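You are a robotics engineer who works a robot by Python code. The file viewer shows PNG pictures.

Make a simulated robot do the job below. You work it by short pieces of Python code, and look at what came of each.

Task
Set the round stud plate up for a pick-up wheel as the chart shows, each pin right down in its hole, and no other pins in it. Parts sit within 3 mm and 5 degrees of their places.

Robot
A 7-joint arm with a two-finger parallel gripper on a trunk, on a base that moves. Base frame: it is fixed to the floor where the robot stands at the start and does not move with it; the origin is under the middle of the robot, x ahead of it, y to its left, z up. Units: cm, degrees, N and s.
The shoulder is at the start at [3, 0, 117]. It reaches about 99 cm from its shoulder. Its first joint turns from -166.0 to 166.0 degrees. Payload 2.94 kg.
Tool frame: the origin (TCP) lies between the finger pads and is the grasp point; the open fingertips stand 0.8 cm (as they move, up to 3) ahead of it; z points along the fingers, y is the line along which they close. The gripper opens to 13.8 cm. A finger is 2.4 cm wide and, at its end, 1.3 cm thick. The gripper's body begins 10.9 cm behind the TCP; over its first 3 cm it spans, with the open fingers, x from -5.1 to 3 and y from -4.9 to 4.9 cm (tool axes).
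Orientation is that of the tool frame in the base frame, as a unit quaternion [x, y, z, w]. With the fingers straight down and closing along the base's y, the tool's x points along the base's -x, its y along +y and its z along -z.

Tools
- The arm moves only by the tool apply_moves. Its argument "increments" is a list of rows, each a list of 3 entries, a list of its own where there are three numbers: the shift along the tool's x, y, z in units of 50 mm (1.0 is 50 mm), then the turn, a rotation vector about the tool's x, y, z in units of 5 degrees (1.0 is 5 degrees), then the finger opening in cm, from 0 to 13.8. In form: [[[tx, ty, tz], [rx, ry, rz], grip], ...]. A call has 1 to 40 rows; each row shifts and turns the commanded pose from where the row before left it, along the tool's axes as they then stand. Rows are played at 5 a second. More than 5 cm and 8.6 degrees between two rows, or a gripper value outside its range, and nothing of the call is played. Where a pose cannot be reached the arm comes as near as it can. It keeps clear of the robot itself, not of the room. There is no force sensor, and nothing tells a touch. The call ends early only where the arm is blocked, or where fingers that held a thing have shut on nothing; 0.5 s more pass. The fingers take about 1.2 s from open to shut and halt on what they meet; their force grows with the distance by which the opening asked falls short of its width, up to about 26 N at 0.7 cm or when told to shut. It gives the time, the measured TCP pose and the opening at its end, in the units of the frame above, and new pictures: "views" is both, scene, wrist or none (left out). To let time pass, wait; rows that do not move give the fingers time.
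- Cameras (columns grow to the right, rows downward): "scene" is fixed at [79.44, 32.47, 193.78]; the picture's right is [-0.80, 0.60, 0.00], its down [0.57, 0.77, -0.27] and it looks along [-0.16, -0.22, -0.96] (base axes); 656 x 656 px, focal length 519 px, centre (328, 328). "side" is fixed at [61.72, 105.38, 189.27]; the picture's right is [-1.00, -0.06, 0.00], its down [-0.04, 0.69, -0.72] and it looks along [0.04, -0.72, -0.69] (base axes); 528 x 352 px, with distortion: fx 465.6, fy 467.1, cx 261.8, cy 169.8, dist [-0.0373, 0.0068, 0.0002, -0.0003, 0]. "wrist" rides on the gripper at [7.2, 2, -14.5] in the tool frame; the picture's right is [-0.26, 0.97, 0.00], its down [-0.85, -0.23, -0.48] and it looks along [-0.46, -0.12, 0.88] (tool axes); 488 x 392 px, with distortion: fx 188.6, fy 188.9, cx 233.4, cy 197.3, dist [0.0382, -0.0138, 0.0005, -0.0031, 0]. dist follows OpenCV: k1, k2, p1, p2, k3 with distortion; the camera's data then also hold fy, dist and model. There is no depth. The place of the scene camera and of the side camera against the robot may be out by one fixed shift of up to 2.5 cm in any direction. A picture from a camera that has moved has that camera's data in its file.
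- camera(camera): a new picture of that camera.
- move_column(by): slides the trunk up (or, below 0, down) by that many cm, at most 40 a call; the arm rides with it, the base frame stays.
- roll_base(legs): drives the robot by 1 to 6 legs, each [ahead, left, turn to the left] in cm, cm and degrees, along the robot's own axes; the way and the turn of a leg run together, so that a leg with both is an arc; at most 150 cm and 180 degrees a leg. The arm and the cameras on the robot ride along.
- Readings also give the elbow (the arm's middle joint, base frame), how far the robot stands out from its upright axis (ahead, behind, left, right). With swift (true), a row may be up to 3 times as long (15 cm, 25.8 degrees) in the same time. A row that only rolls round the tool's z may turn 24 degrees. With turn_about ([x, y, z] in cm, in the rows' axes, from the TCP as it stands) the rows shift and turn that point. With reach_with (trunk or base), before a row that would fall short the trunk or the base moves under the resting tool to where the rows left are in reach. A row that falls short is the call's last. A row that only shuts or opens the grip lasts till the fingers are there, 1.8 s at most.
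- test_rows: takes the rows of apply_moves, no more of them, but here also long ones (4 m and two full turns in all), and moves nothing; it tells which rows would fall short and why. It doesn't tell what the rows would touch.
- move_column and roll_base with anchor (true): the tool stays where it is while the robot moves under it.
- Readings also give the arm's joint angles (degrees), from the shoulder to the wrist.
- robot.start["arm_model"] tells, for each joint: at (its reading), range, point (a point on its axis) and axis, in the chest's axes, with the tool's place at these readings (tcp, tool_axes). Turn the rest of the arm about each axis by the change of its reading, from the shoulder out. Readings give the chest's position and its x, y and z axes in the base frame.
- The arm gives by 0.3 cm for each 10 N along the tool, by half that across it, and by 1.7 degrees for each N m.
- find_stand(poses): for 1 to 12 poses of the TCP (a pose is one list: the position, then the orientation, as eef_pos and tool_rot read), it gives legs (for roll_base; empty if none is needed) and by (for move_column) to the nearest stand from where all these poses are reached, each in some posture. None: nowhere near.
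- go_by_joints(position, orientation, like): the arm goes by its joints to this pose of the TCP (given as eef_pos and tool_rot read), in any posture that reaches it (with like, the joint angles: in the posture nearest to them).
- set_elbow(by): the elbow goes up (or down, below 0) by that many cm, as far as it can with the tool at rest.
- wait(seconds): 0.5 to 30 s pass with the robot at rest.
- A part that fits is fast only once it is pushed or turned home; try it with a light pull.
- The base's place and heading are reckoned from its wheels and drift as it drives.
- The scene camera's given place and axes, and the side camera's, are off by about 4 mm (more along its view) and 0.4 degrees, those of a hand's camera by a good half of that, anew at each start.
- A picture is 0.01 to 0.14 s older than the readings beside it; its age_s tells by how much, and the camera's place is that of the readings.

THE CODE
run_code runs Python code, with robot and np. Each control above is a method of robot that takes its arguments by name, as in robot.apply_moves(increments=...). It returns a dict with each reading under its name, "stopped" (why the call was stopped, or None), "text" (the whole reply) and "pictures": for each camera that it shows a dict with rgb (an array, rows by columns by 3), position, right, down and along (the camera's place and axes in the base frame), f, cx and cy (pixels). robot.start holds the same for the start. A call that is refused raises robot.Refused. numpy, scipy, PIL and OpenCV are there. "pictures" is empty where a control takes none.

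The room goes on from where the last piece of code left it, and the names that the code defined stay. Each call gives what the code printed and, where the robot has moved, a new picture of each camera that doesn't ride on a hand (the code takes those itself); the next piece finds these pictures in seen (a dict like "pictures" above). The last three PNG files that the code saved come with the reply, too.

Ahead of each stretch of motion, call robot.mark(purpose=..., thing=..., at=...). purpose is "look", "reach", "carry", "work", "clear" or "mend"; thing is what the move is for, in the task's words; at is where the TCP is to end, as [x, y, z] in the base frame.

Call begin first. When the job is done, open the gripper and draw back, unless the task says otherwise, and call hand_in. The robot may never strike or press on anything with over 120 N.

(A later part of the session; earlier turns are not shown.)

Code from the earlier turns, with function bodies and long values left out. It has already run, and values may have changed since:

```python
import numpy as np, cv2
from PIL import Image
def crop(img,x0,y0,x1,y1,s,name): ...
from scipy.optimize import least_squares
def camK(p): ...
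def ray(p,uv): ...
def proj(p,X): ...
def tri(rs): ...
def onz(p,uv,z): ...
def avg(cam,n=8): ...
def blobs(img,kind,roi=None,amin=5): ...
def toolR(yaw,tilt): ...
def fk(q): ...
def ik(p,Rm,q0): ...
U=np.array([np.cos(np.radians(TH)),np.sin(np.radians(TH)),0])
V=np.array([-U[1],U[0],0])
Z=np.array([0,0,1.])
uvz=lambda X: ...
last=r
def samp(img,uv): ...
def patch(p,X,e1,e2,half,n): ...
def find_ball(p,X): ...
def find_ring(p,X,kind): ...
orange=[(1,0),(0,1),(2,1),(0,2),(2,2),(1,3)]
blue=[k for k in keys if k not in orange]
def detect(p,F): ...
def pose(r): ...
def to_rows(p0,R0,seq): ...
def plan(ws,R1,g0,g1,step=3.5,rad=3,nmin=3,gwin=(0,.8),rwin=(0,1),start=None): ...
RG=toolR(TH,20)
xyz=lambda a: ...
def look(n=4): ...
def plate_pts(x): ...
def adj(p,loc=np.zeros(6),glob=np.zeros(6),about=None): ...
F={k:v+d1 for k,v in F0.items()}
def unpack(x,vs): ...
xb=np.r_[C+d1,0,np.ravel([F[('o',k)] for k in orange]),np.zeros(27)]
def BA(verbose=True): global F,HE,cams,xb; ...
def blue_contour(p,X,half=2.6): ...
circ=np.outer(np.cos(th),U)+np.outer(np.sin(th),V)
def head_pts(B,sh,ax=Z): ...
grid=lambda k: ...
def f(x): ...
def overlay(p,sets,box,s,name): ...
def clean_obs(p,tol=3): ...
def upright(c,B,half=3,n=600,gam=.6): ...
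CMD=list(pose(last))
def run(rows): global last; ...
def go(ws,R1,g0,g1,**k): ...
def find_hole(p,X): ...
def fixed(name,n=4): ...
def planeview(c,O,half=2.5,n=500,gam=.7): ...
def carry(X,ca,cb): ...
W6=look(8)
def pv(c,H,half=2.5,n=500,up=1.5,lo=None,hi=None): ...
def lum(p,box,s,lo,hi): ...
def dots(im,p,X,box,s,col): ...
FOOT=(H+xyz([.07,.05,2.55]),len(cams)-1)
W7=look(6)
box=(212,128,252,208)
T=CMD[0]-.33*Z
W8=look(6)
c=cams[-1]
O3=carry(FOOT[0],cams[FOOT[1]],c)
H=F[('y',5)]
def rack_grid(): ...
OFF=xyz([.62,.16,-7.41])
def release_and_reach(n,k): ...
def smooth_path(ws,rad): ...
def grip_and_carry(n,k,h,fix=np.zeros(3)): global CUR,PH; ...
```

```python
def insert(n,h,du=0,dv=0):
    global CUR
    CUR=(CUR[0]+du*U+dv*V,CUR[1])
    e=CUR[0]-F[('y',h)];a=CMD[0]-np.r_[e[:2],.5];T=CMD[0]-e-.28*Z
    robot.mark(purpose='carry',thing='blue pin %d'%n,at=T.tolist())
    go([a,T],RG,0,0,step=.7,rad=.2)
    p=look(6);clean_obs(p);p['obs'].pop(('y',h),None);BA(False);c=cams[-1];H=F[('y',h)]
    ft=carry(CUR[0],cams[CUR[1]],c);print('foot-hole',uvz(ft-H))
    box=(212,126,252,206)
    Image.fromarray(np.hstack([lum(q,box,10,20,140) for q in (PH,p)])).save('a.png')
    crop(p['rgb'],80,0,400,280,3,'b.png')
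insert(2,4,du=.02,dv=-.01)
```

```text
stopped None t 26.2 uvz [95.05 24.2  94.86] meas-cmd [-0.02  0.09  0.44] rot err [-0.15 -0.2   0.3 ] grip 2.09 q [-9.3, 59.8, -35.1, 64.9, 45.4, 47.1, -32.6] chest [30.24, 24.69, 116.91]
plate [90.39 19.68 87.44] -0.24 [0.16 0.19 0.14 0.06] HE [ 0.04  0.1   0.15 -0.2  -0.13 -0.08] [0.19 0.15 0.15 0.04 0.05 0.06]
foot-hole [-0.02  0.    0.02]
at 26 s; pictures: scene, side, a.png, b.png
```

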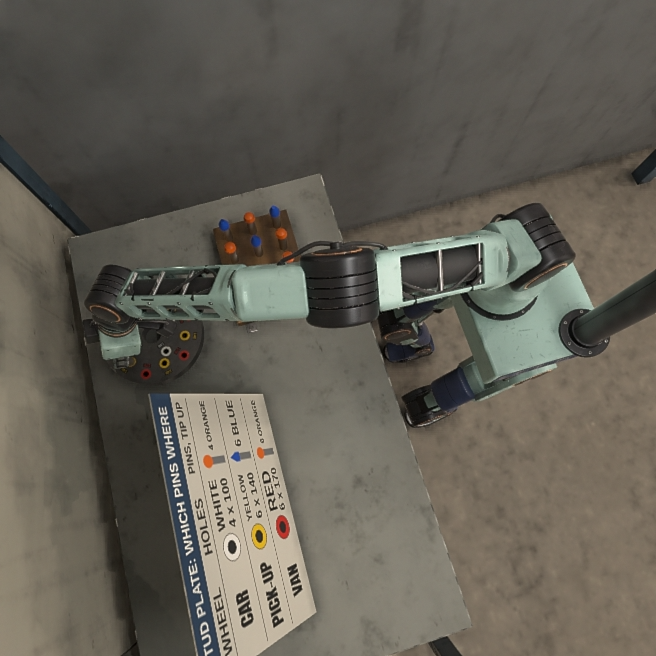

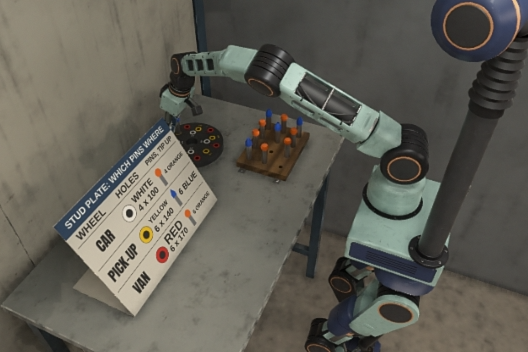

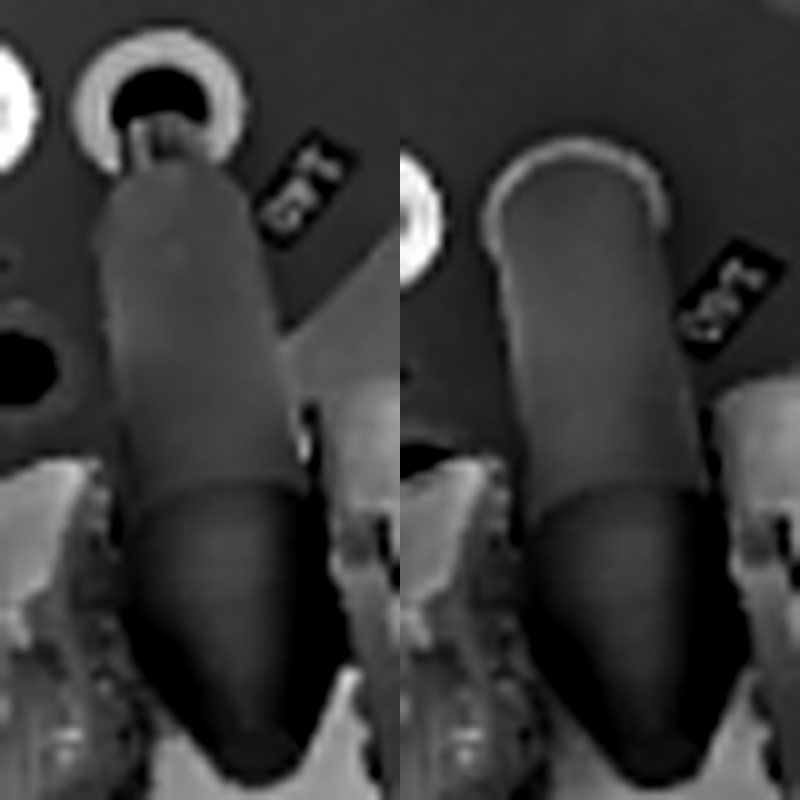

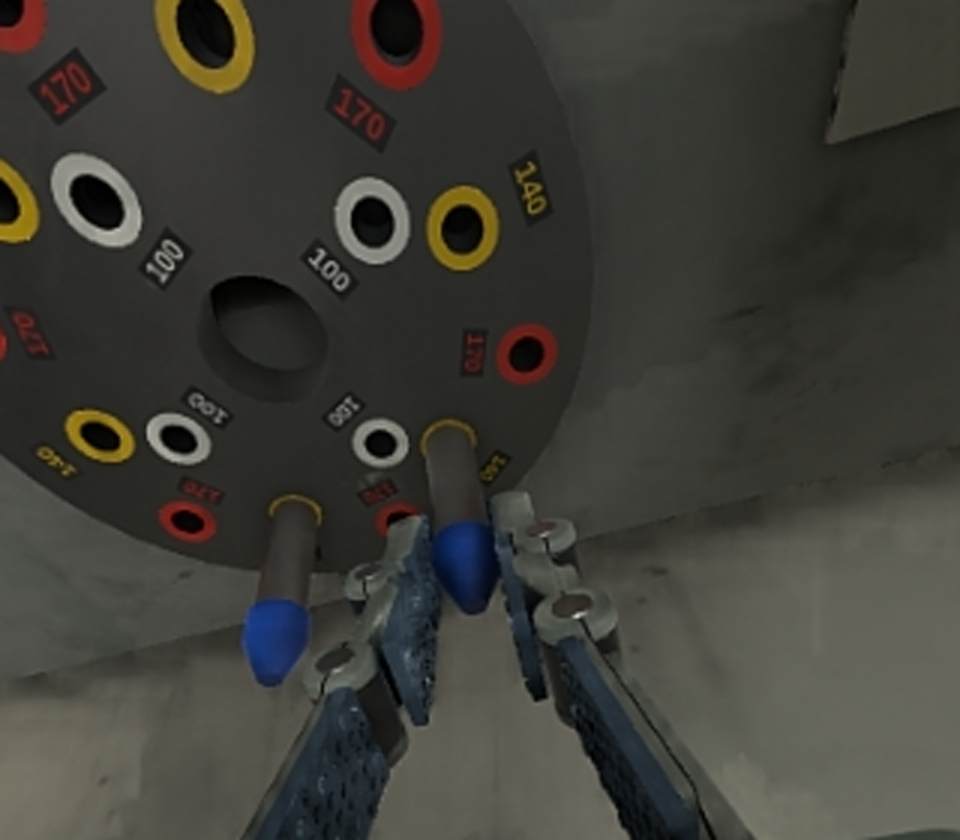

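```python
filled={5,4}
_co=clean_obs
def clean_obs(p,tol=3):
    _co(p,tol)
    for h in filled:p['obs'].pop(('y',h),None)
release_and_reach(3,(2,3))
```

```text
stopped None t 26.9 uvz [95.05 24.19 94.85] meas-cmd [-0.02  0.08  0.18] rot err [-0.15 -0.2   0.3 ] grip 3.97 q [-9.4, 59.7, -35.0, 65.0, 45.3, 47.1, -32.7] chest [30.28, 24.67, 116.9]
13 every row is in reach
stopped None t 30.0 uvz [68.83 19.44 95.01] meas-cmd [-0.04  0.19  0.18] rot err [-0.06 -0.22  0.17] grip 3.97 q [-2.5, 26.7, -27.2, 124.1, 58.2, 22.4, -73.1] chest [30.27, 24.68, 116.92]
plate [90.38 19.68 87.43] -0.23 [0.16 0.19 0.14 0.06] HE [ 0.04  0.09  0.15 -0.19 -0.13 -0.09] [0.19 0.15 0.15 0.04 0.05 0.05]
hand foot - rack hole [-0.11  0.16  0.11]
at 30 s; pictures: scene, side, a.png
```

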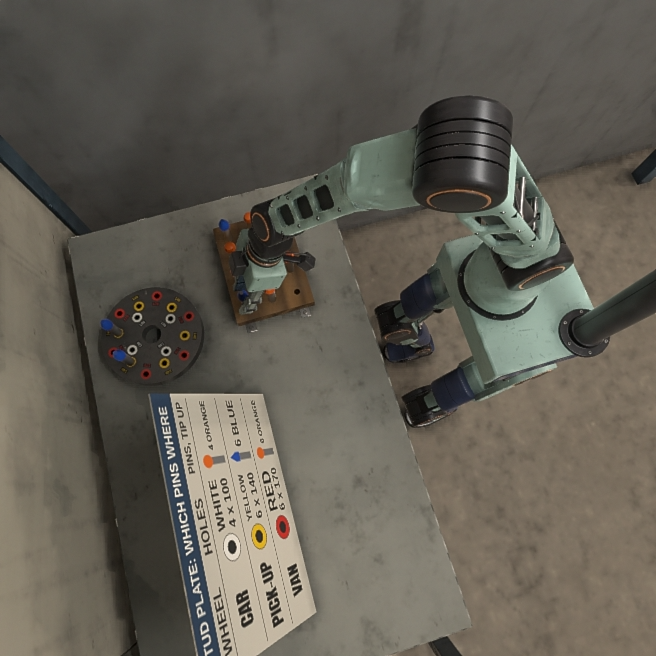

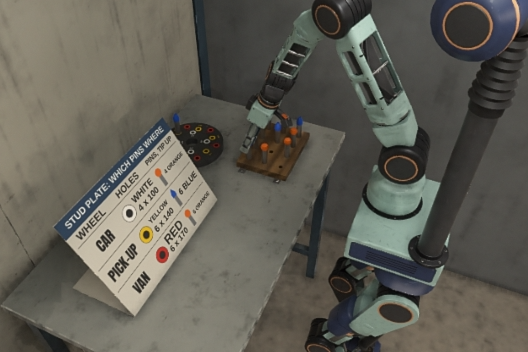

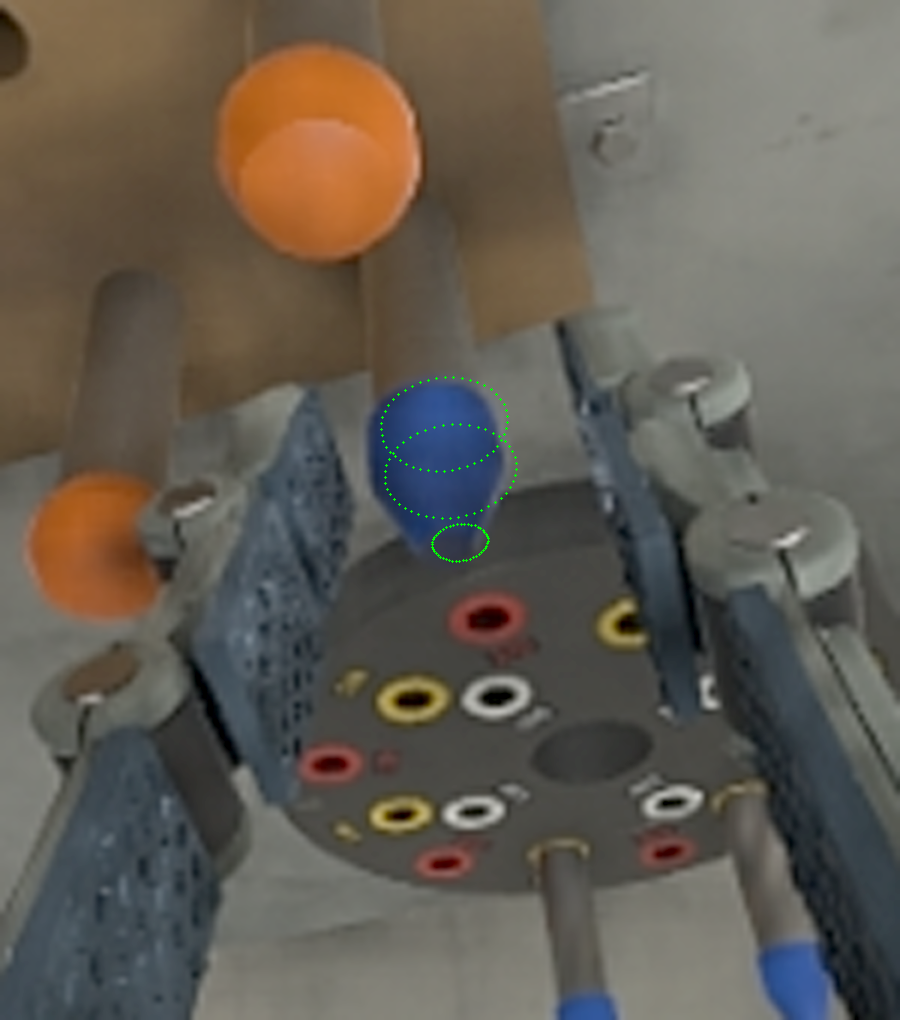

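```python
def grip_and_carry(n,k,h,fix=np.zeros(3),lift=12.5,rad=[3.5,7],step=4.0):
    global CUR,PH
    g=CMD[0]+fix
    robot.mark(purpose='reach',thing='blue pin %d'%n,at=g.tolist())
    run(to_rows(*CMD,[(g,RG,3.0),(g,RG,0.0)]))
    if not 1.9<last['grip_width']<2.2:print('unexpected grip');return
    ig=len(cams)-1
    dev=rack_grid()(k)-fix-carry(FOOT[0],cams[FOOT[1]],cams[ig]);dev-=V*(dev@V)
    T=F[('y',h)]+2.3*Z-OFF-dev;zt=g[2]+lift
    rows=plan([np.r_[g[:2],zt],np.r_[T[:2],zt],T],RG,0,0,start=tuple(CMD),step=step,rad=rad)
    t=robot.test_rows(increments=rows)['text'];print(len(rows),t)
    if 'every row' not in t:return
    robot.mark(purpose='carry',thing='blue pin %d'%n,at=(T-2.3*Z).tolist())
    run(rows)
    PH=p=look(8);clean_obs(p);p['obs'].pop(('y',h),None);BA(False);c=cams[-1];H=F[('y',h)]
    dev=rack_grid()(k)-fix-carry(FOOT[0],cams[FOOT[1]],cams[ig]);dev-=V*(dev@V)
    ft=carry(FOOT[0],cams[FOOT[1]],c)+dev;CUR=(ft,len(cams)-1);print('foot-hole',uvz(ft-H))
    Sn=fixed('scene',6);Dn=fixed('side',6)
    Image.fromarray(np.hstack([pv(c,H),pv(Sn,H),pv(Dn,H)])).save('a.png')
    box=(212,126,252,206);M=np.vstack([ft+.85*circ[::2],ft-1.5*Z+.5*circ[::2]])
    Image.fromarray(np.hstack([lum(W6,box,12,20,140),dots(dots(lum(p,box,12,20,140),c,M,box,12,(0,255,0)),c,H+1.02*circ,box,12,(255,0,255))])).save('b.png')
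grip_and_carry(3,(2,3),3,fix=xyz([.08,-.18,-.08]),lift=6,rad=[3.2,3.2],step=3.5)
```

```text
stopped None t 31.3 uvz [68.82 19.31 94.85] meas-cmd [-0.13  0.24  0.1 ] rot err [-0.29 -0.18  0.21] grip 2.08 q [-2.0, 27.1, -27.0, 123.7, 58.5, 22.5, -73.5] chest [30.28, 24.67, 116.92]
12 every row is in reach
stopped None t 34.2 uvz [88.53 26.5  97.42] meas-cmd [0.14 0.11 0.24] rot err [-0.27 -0.07  0.21] grip 2.08 q [-15.8, 47.5, -35.4, 85.1, 45.0, 40.3, -37.1] chest [30.3, 24.66, 116.94]
plate [90.37 19.69 87.42] -0.23 [0.16 0.19 0.14 0.06] HE [ 0.04  0.08  0.16 -0.19 -0.11 -0.09] [0.19 0.15 0.15 0.04 0.05 0.05]
foot-hole [0.09 0.08 2.42]
right = [-0.16 -0.99  0.  ] view from vertical 32.0
right = [-0.77 -0.63  0.  ] view from vertical 21.5
right = [-0.81 -0.59  0.  ] view from vertical 49.5
at 34 s; pictures: scene, side, a.png, b.png
```

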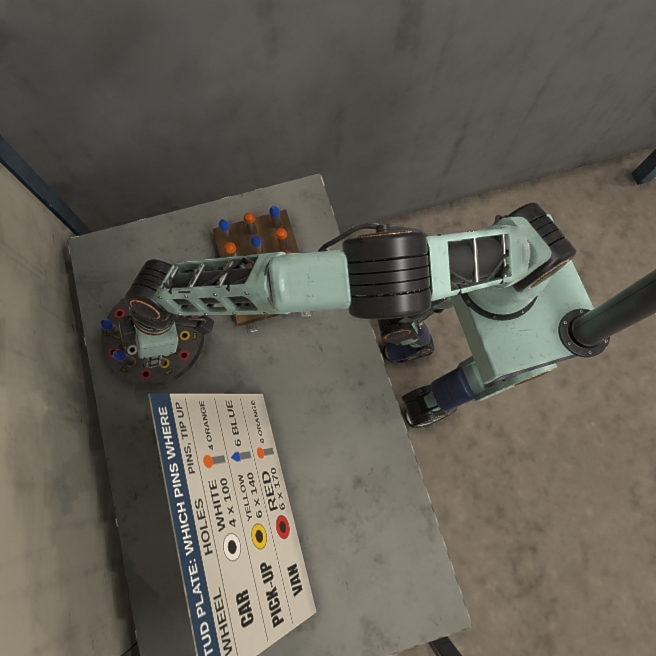

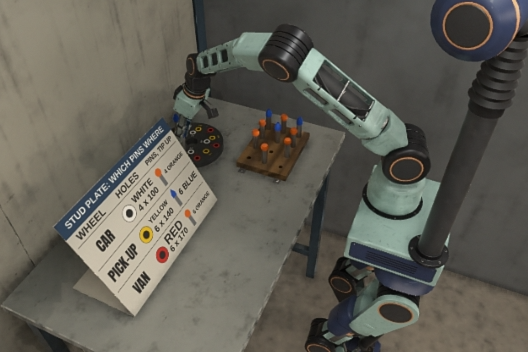

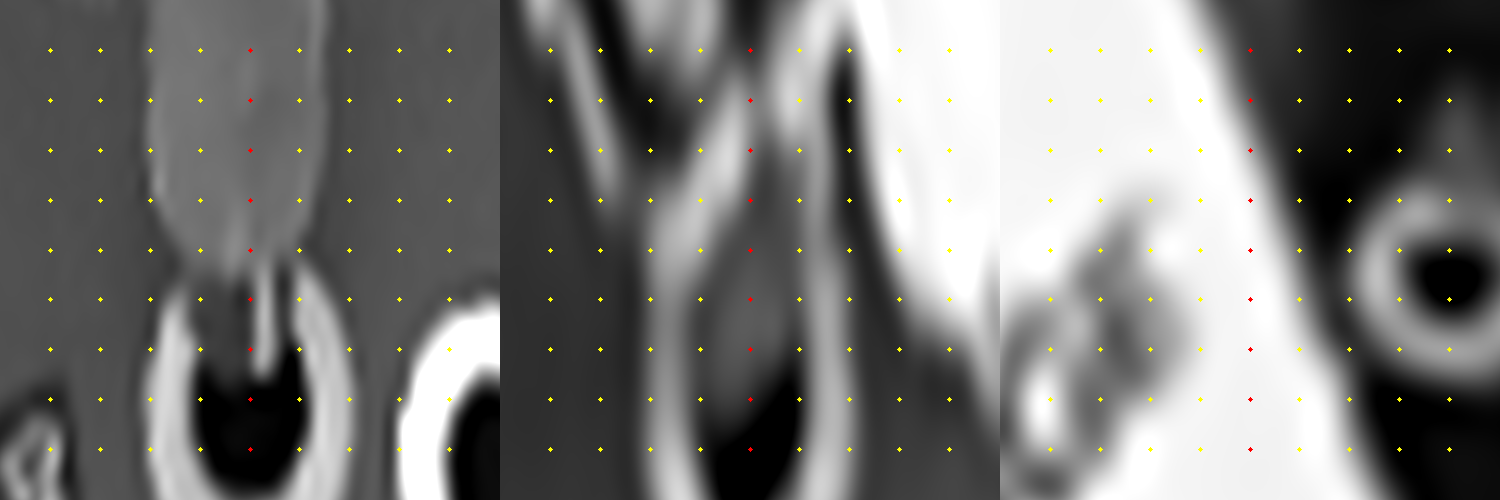

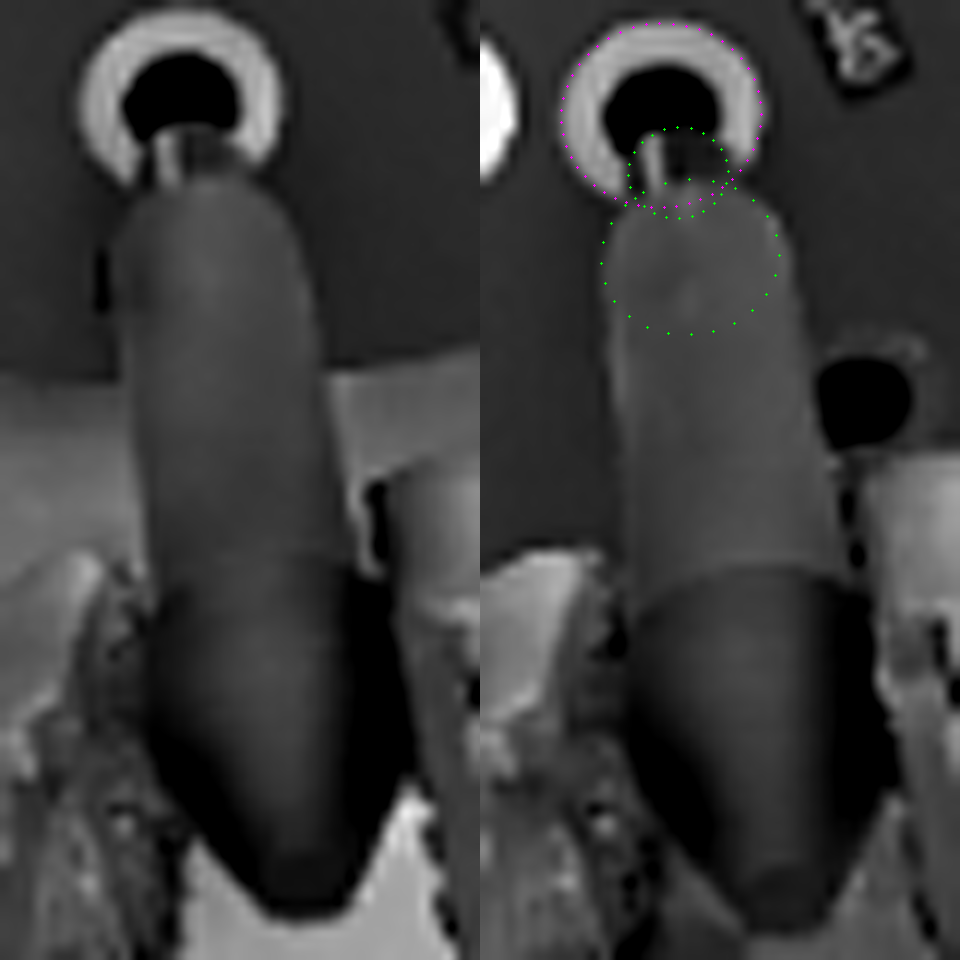

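```python
insert(3,3,du=0.0,dv=.05)
```

```text
stopped None t 35.5 uvz [88.4  26.46 94.8 ] meas-cmd [0.1  0.2  0.32] rot err [-0.29 -0.18  0.21] grip 2.08 q [-14.4, 49.2, -33.2, 85.8, 46.5, 37.4, -39.0] chest [30.25, 24.69, 116.95]
plate [90.37 19.68 87.44] -0.24 [0.16 0.19 0.14 0.06] HE [ 0.03  0.08  0.14 -0.19 -0.11 -0.08] [0.19 0.15 0.15 0.04 0.05 0.05]
foot-hole [-0.02  0.01 -0.13]
at 36 s; pictures: scene, side, a.png, b.png
```

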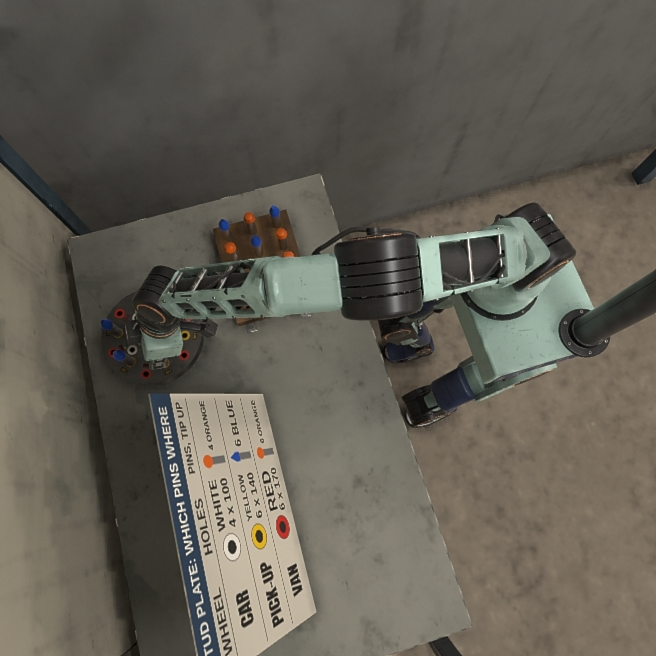

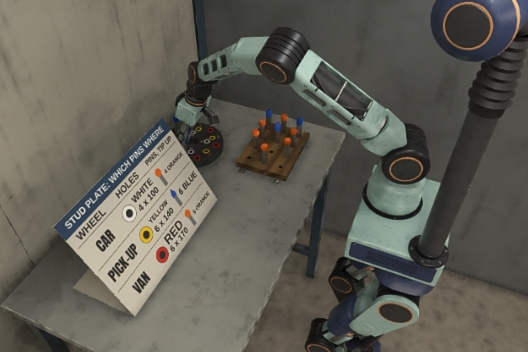

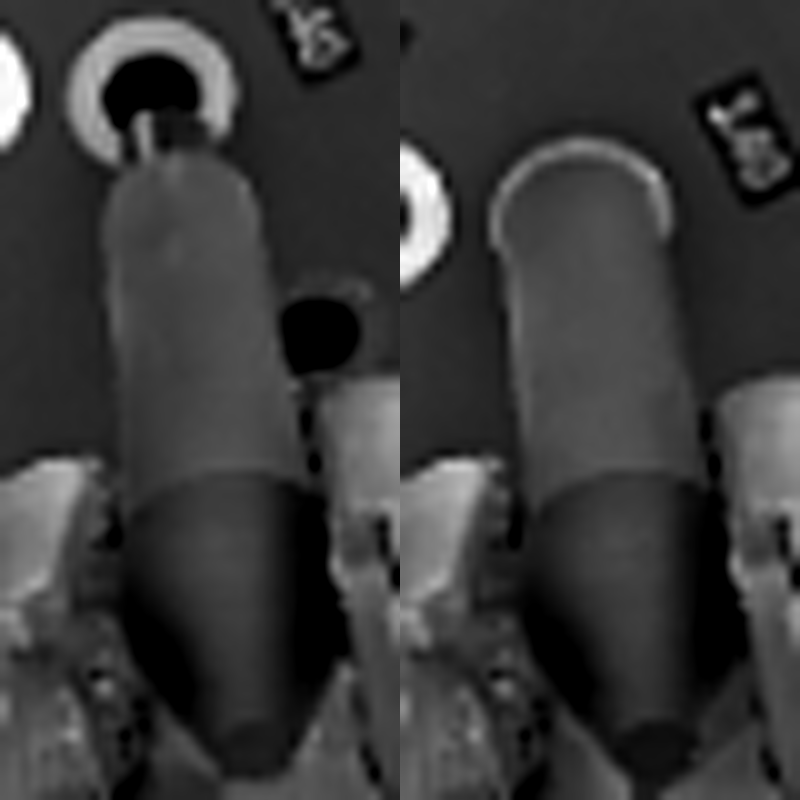

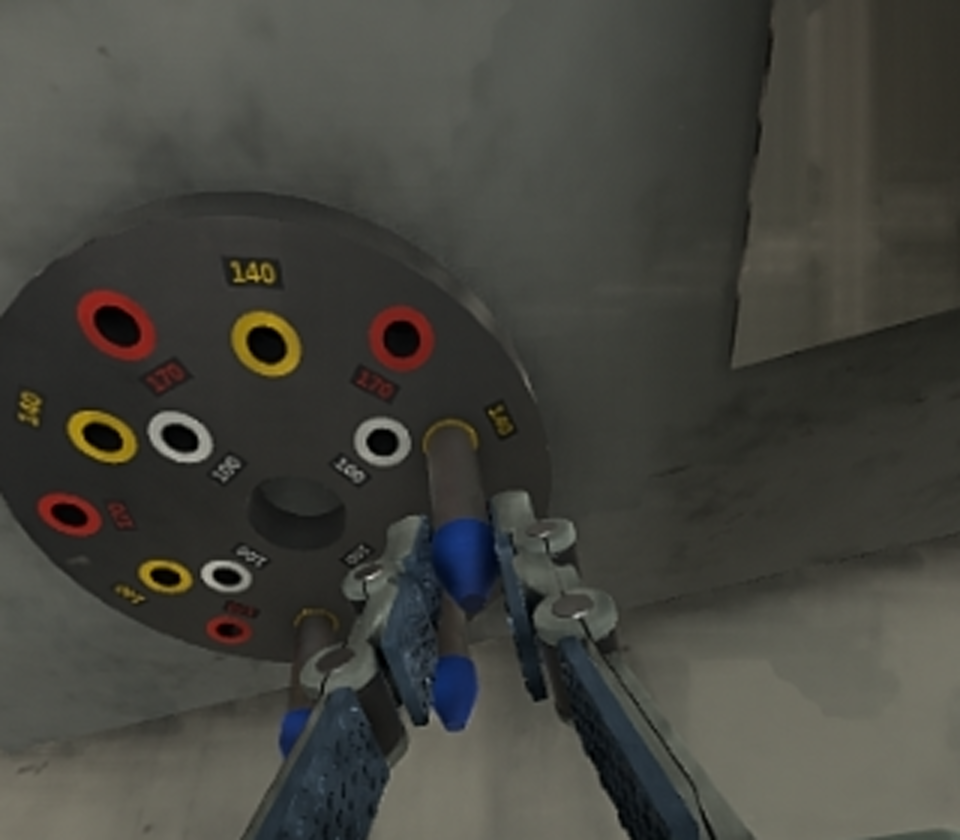

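```python
filled.add(3);OFF=xyz([.63,.22,-7.40])
release_and_reach(4,(2,0))
```

```text
stopped None t 36.2 uvz [88.38 26.43 94.84] meas-cmd [0.08 0.17 0.11] rot err [-0.12 -0.19  0.52] grip 3.97 q [-14.3, 49.1, -33.1, 85.9, 46.5, 37.4, -39.1] chest [30.27, 24.67, 116.94]
14 every row is in reach
stopped None t 39.5 uvz [69.01  2.81 94.98] meas-cmd [0.15 0.13 0.16] rot err [-0.06 -0.22  0.17] grip 3.97 q [16.3, 37.4, -30.4, 106.5, 56.8, 37.3, -84.6] chest [30.27, 24.68, 116.94]
plate [90.36 19.68 87.46] -0.22 [0.15 0.19 0.14 0.06] HE [ 0.03  0.08  0.12 -0.19 -0.12 -0.1 ] [0.19 0.15 0.15 0.04 0.05 0.05]
hand foot - rack hole [ 0.07 -0.03 -0.07]
at 39 s; pictures: scene, side, a.png
```

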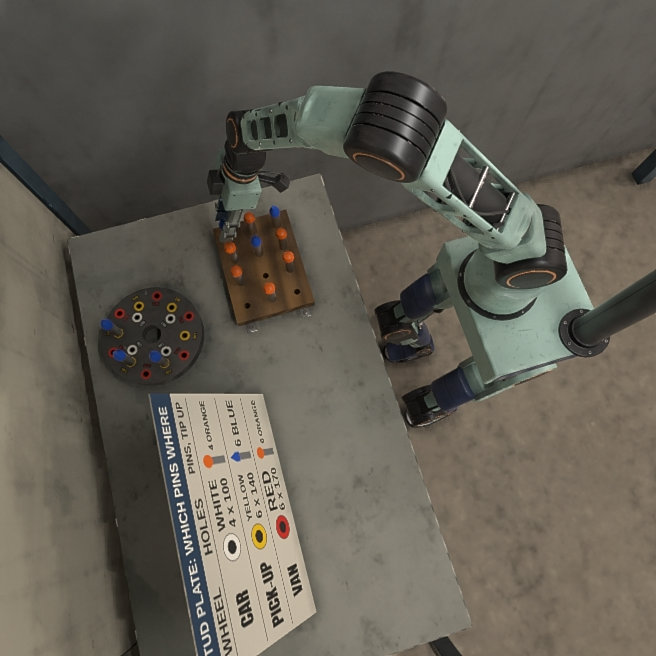

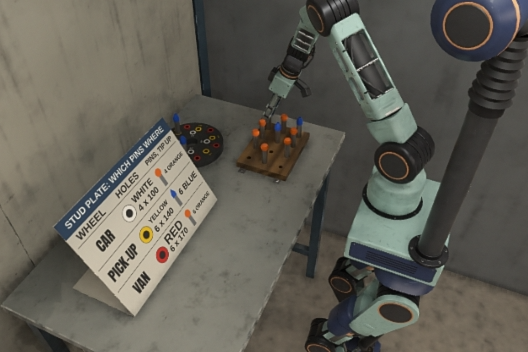

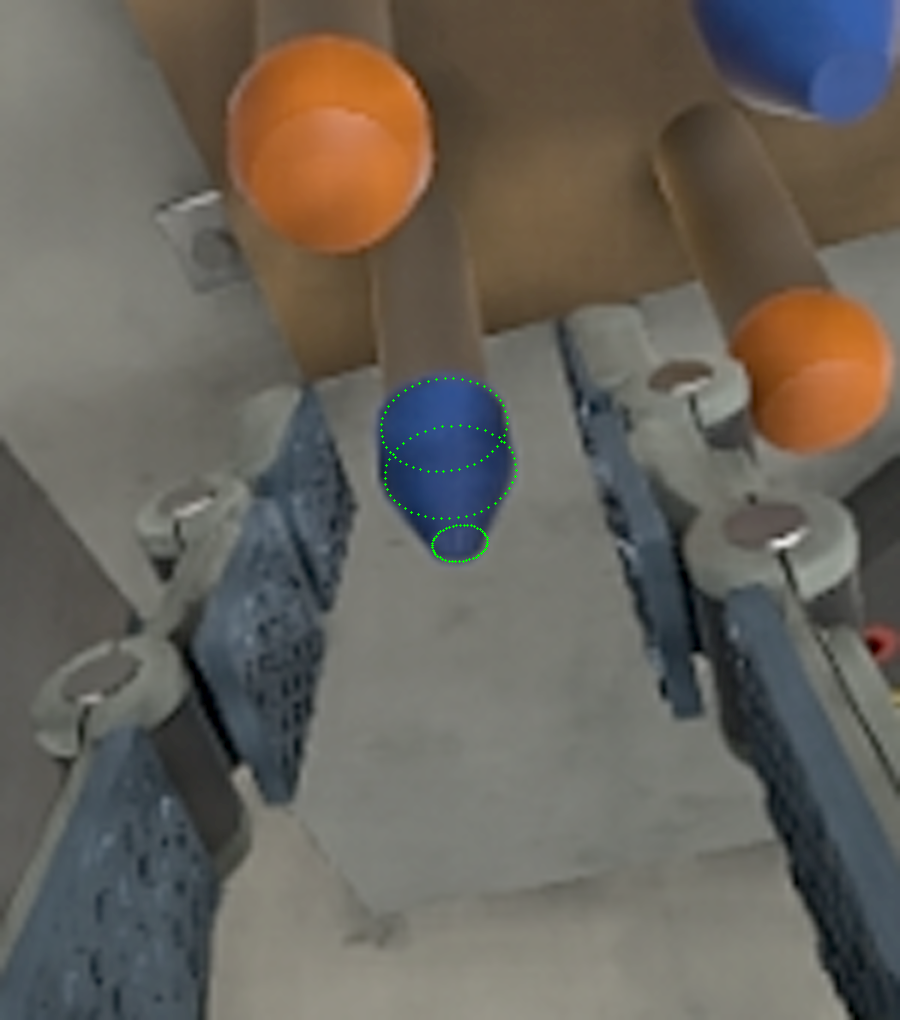

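```python
grip_and_carry(4,(2,0),0,lift=6,rad=[3.2,3.2],step=3.5)
```

```text
stopped None t 40.4 uvz [69.02  2.82 94.95] meas-cmd [0.16 0.14 0.13] rot err [-0.06 -0.22  0.17] grip 2.1 q [16.3, 37.4, -30.3, 106.5, 56.8, 37.2, -84.6] chest [30.28, 24.67, 116.94]
14 every row is in reach
stopped None t 43.6 uvz [91.33 12.74 97.31] meas-cmd [0.19 0.15 0.21] rot err [-0.06 -0.22  0.17] grip 2.1 q [0.9, 56.2, -35.0, 67.6, 47.3, 50.0, -45.1] chest [30.29, 24.66, 116.91]
plate [90.36 19.67 87.47] -0.23 [0.15 0.19 0.14 0.05] HE [ 0.03  0.08  0.12 -0.2  -0.12 -0.1 ] [0.19 0.15 0.15 0.03 0.04 0.05]
foot-hole [ 0.12 -0.02  2.33]
right = [-0.15 -0.99  0.  ] view from vertical 32.0
right = [-0.85 -0.53  0.  ] view from vertical 27.4
right = [-0.84 -0.55  0.  ] view from vertical 52.5
at 44 s; pictures: scene, side, a.png, b.png
```

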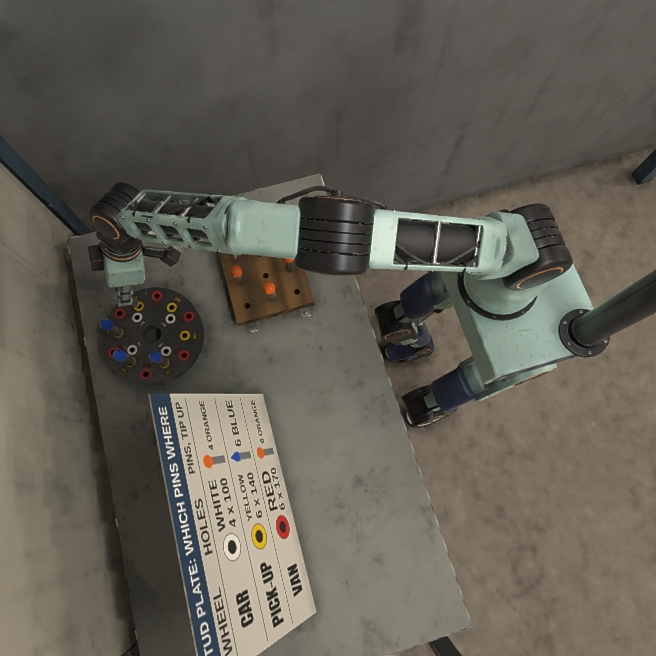

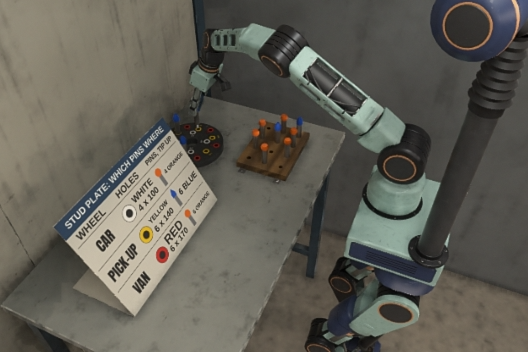

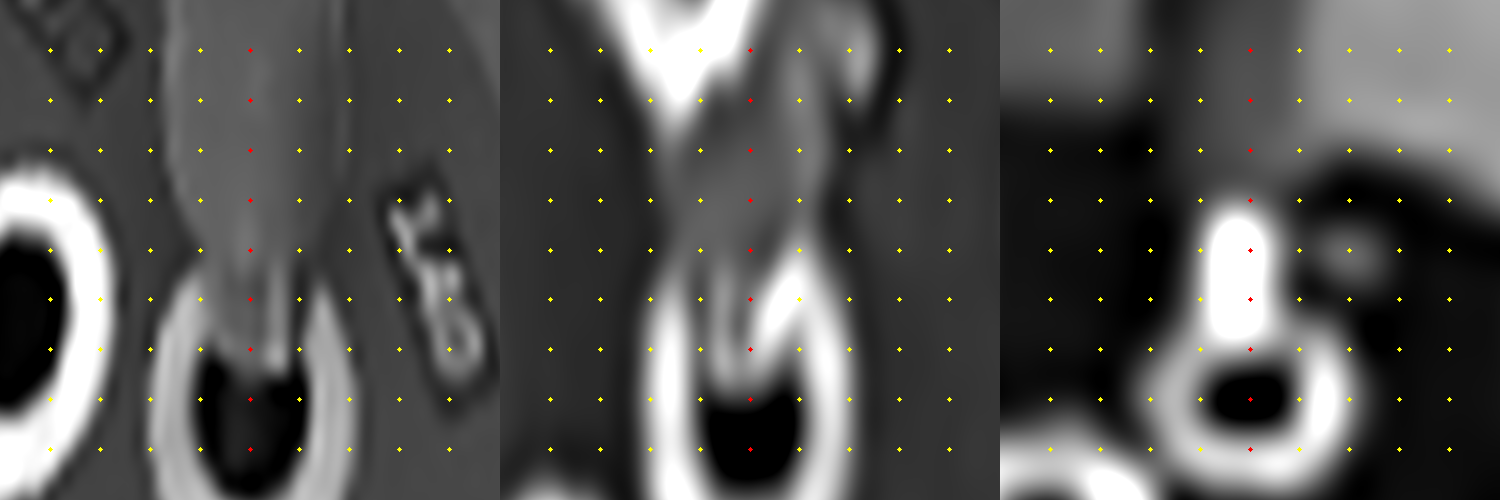

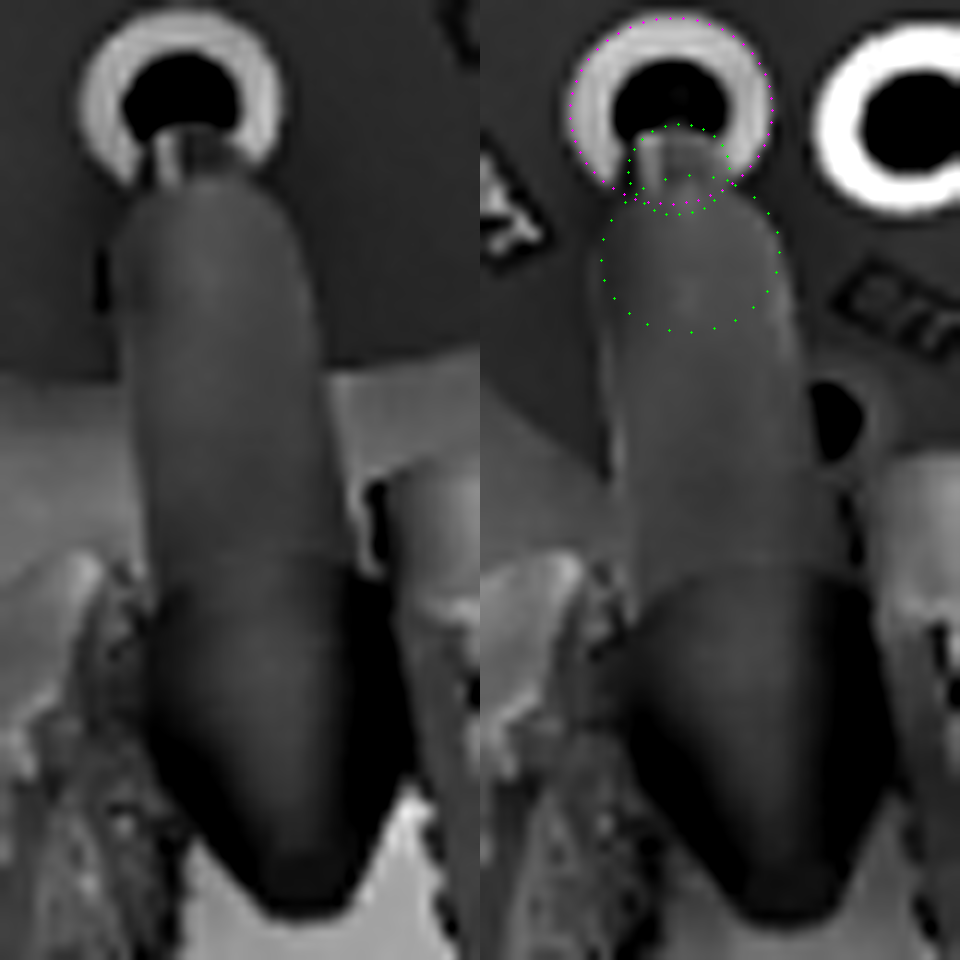

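```python
insert(4,0,du=0.02,dv=-.01)
```

```text
stopped None t 44.9 uvz [91.16 12.84 94.86] meas-cmd [0.17 0.22 0.37] rot err [-0.19 -0.32  0.19] grip 2.1 q [1.5, 57.5, -33.4, 68.8, 48.3, 47.3, -46.6] chest [30.24, 24.71, 116.92]
plate [90.36 19.66 87.46] -0.25 [0.15 0.19 0.14 0.05] HE [ 0.03  0.08  0.13 -0.2  -0.14 -0.09] [0.19 0.15 0.15 0.03 0.04 0.05]
foot-hole [-0.04  0.05 -0.  ]
at 45 s; pictures: scene, side, a.png, b.png
```

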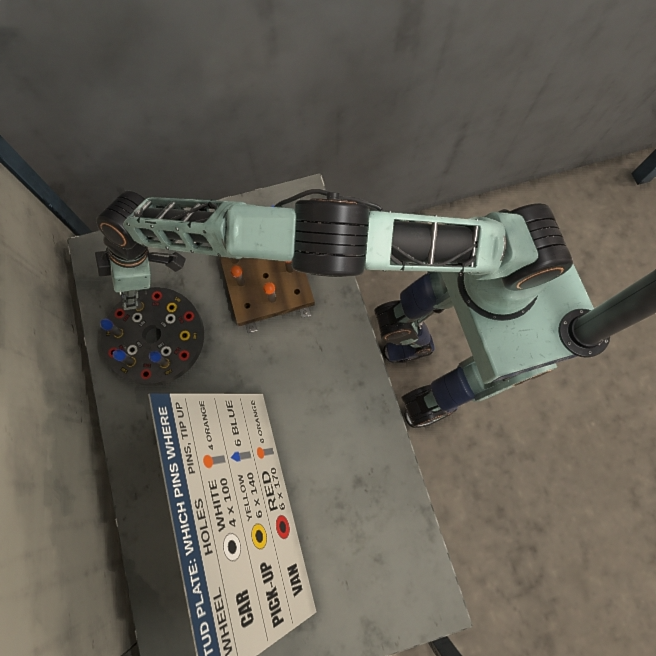

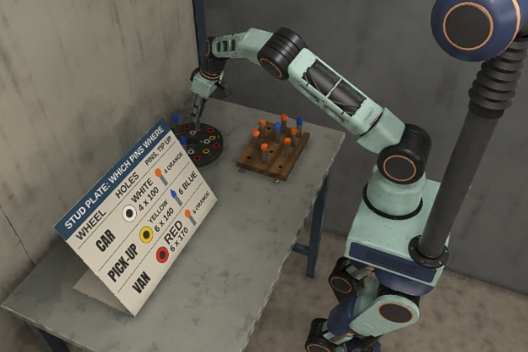

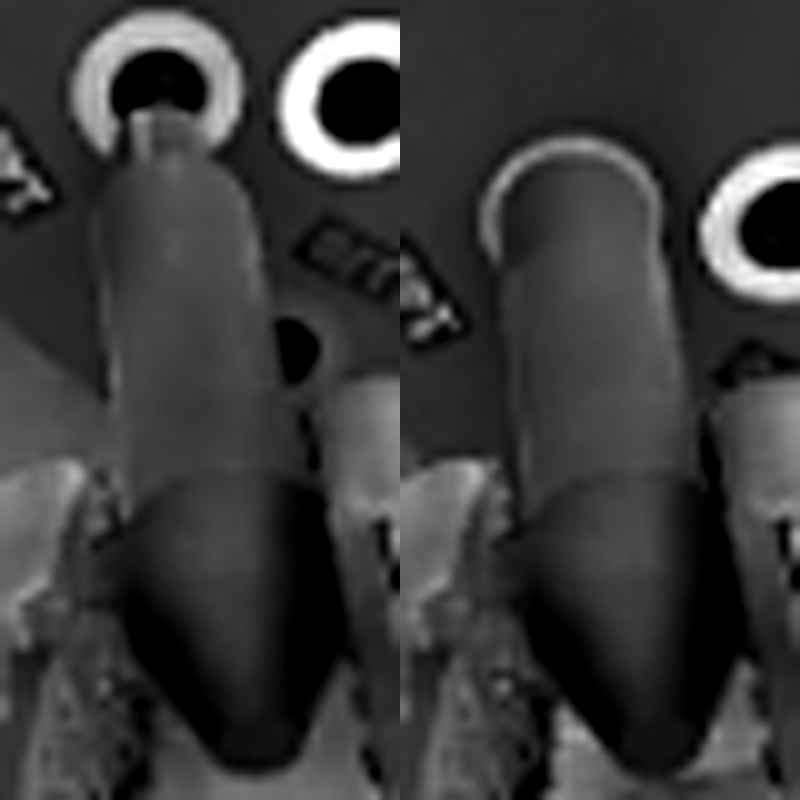

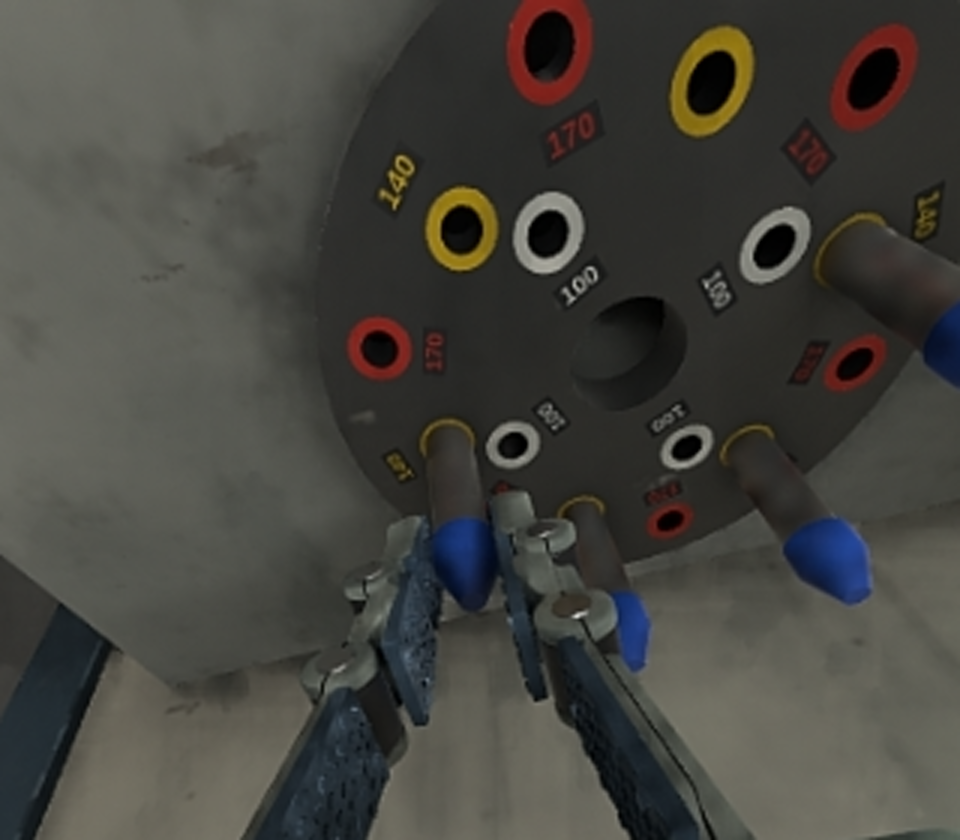

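```python
filled.add(0);OFF=xyz([.68,.22,-7.40])
release_and_reach(5,(0,0))
```

```text
stopped None t 45.6 uvz [91.16 12.79 94.84] meas-cmd [0.16 0.17 0.1 ] rot err [ 0.25 -0.29  0.  ] grip 3.97 q [1.2, 57.4, -33.6, 69.0, 48.0, 47.1, -46.5] chest [30.27, 24.66, 116.91]
16 every row is in reach
stopped None t 49.2 uvz [57.74  2.67 94.79] meas-cmd [-0.08  0.03 -0.05] rot err [ 0.16 -0.16  0.02] grip 3.97 q [23.2, 28.9, -31.6, 122.5, 61.7, 34.4, -102.9] chest [30.38, 24.7, 117.08]
plate [90.38 19.65 87.46] -0.29 [0.15 0.19 0.14 0.05] HE [ 0.04  0.1   0.15 -0.21 -0.15 -0.07] [0.19 0.15 0.15 0.03 0.04 0.04]
hand foot - rack hole [-0.05 -0.09 -0.14]
at 49 s; pictures: scene, side, a.png
```

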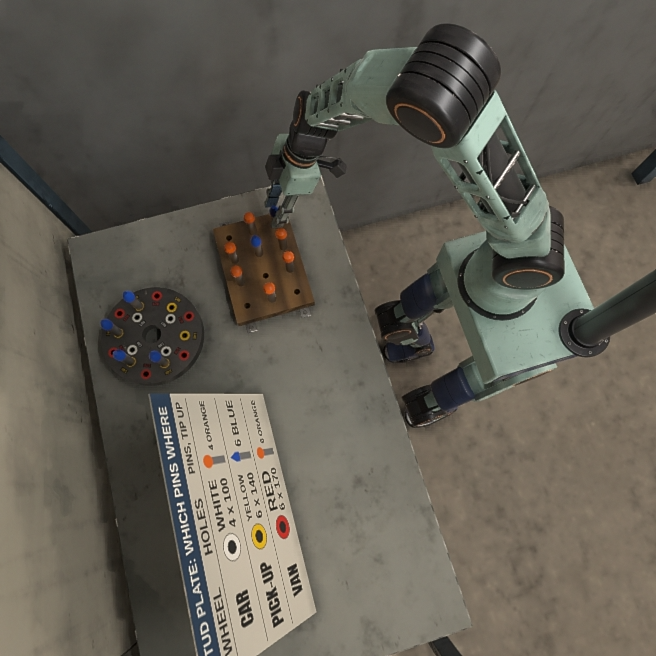

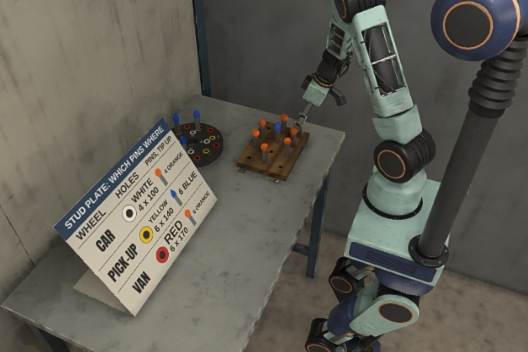

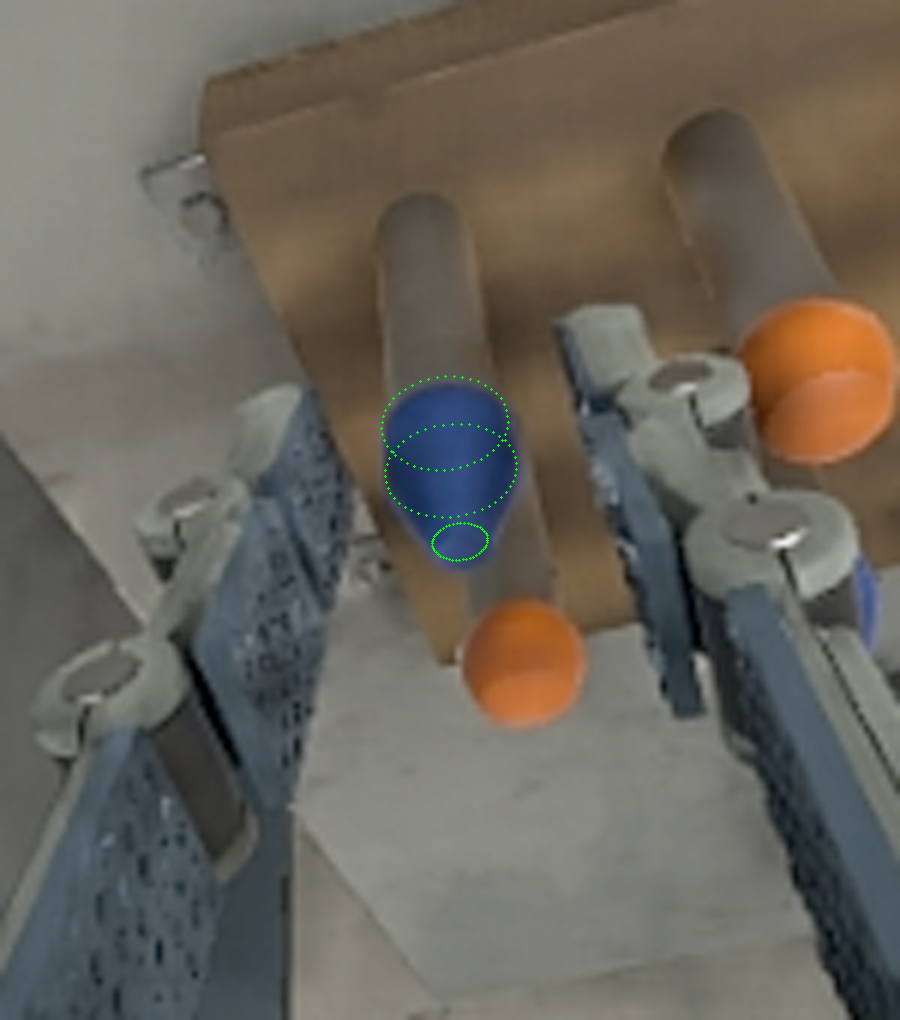

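```python
grip_and_carry(5,(0,0),1)
```

```text
stopped None t 50.2 uvz [57.74  2.67 94.79] meas-cmd [-0.08  0.03 -0.05] rot err [ 0.07 -0.13  0.15] grip 2.07 q [23.2, 28.9, -31.5, 122.5, 61.7, 34.4, -102.9] chest [30.39, 24.7, 117.07]
19 every row is in reach
stopped None t 54.4 uvz [84.42 14.82 97.27] meas-cmd [ 0.06 -0.02  0.25] rot err [ 0.2  -0.04  0.12] grip 2.07 q [-2.2, 45.0, -32.3, 88.4, 46.8, 40.5, -51.9] chest [30.38, 24.73, 117.0]
plate [90.38 19.66 87.46] -0.29 [0.15 0.19 0.14 0.05] HE [ 0.03  0.09  0.15 -0.21 -0.14 -0.07] [0.19 0.15 0.15 0.03 0.04 0.04]
foot-hole [ 0.01 -0.12  2.35]
right = [-0.15 -0.99  0.  ] view from vertical 32.4
right = [-0.89 -0.45  0.  ] view from vertical 25.0
right = [-0.86 -0.52  0.  ] view from vertical 51.3
at 54 s; pictures: scene, side, a.png, b.png
```

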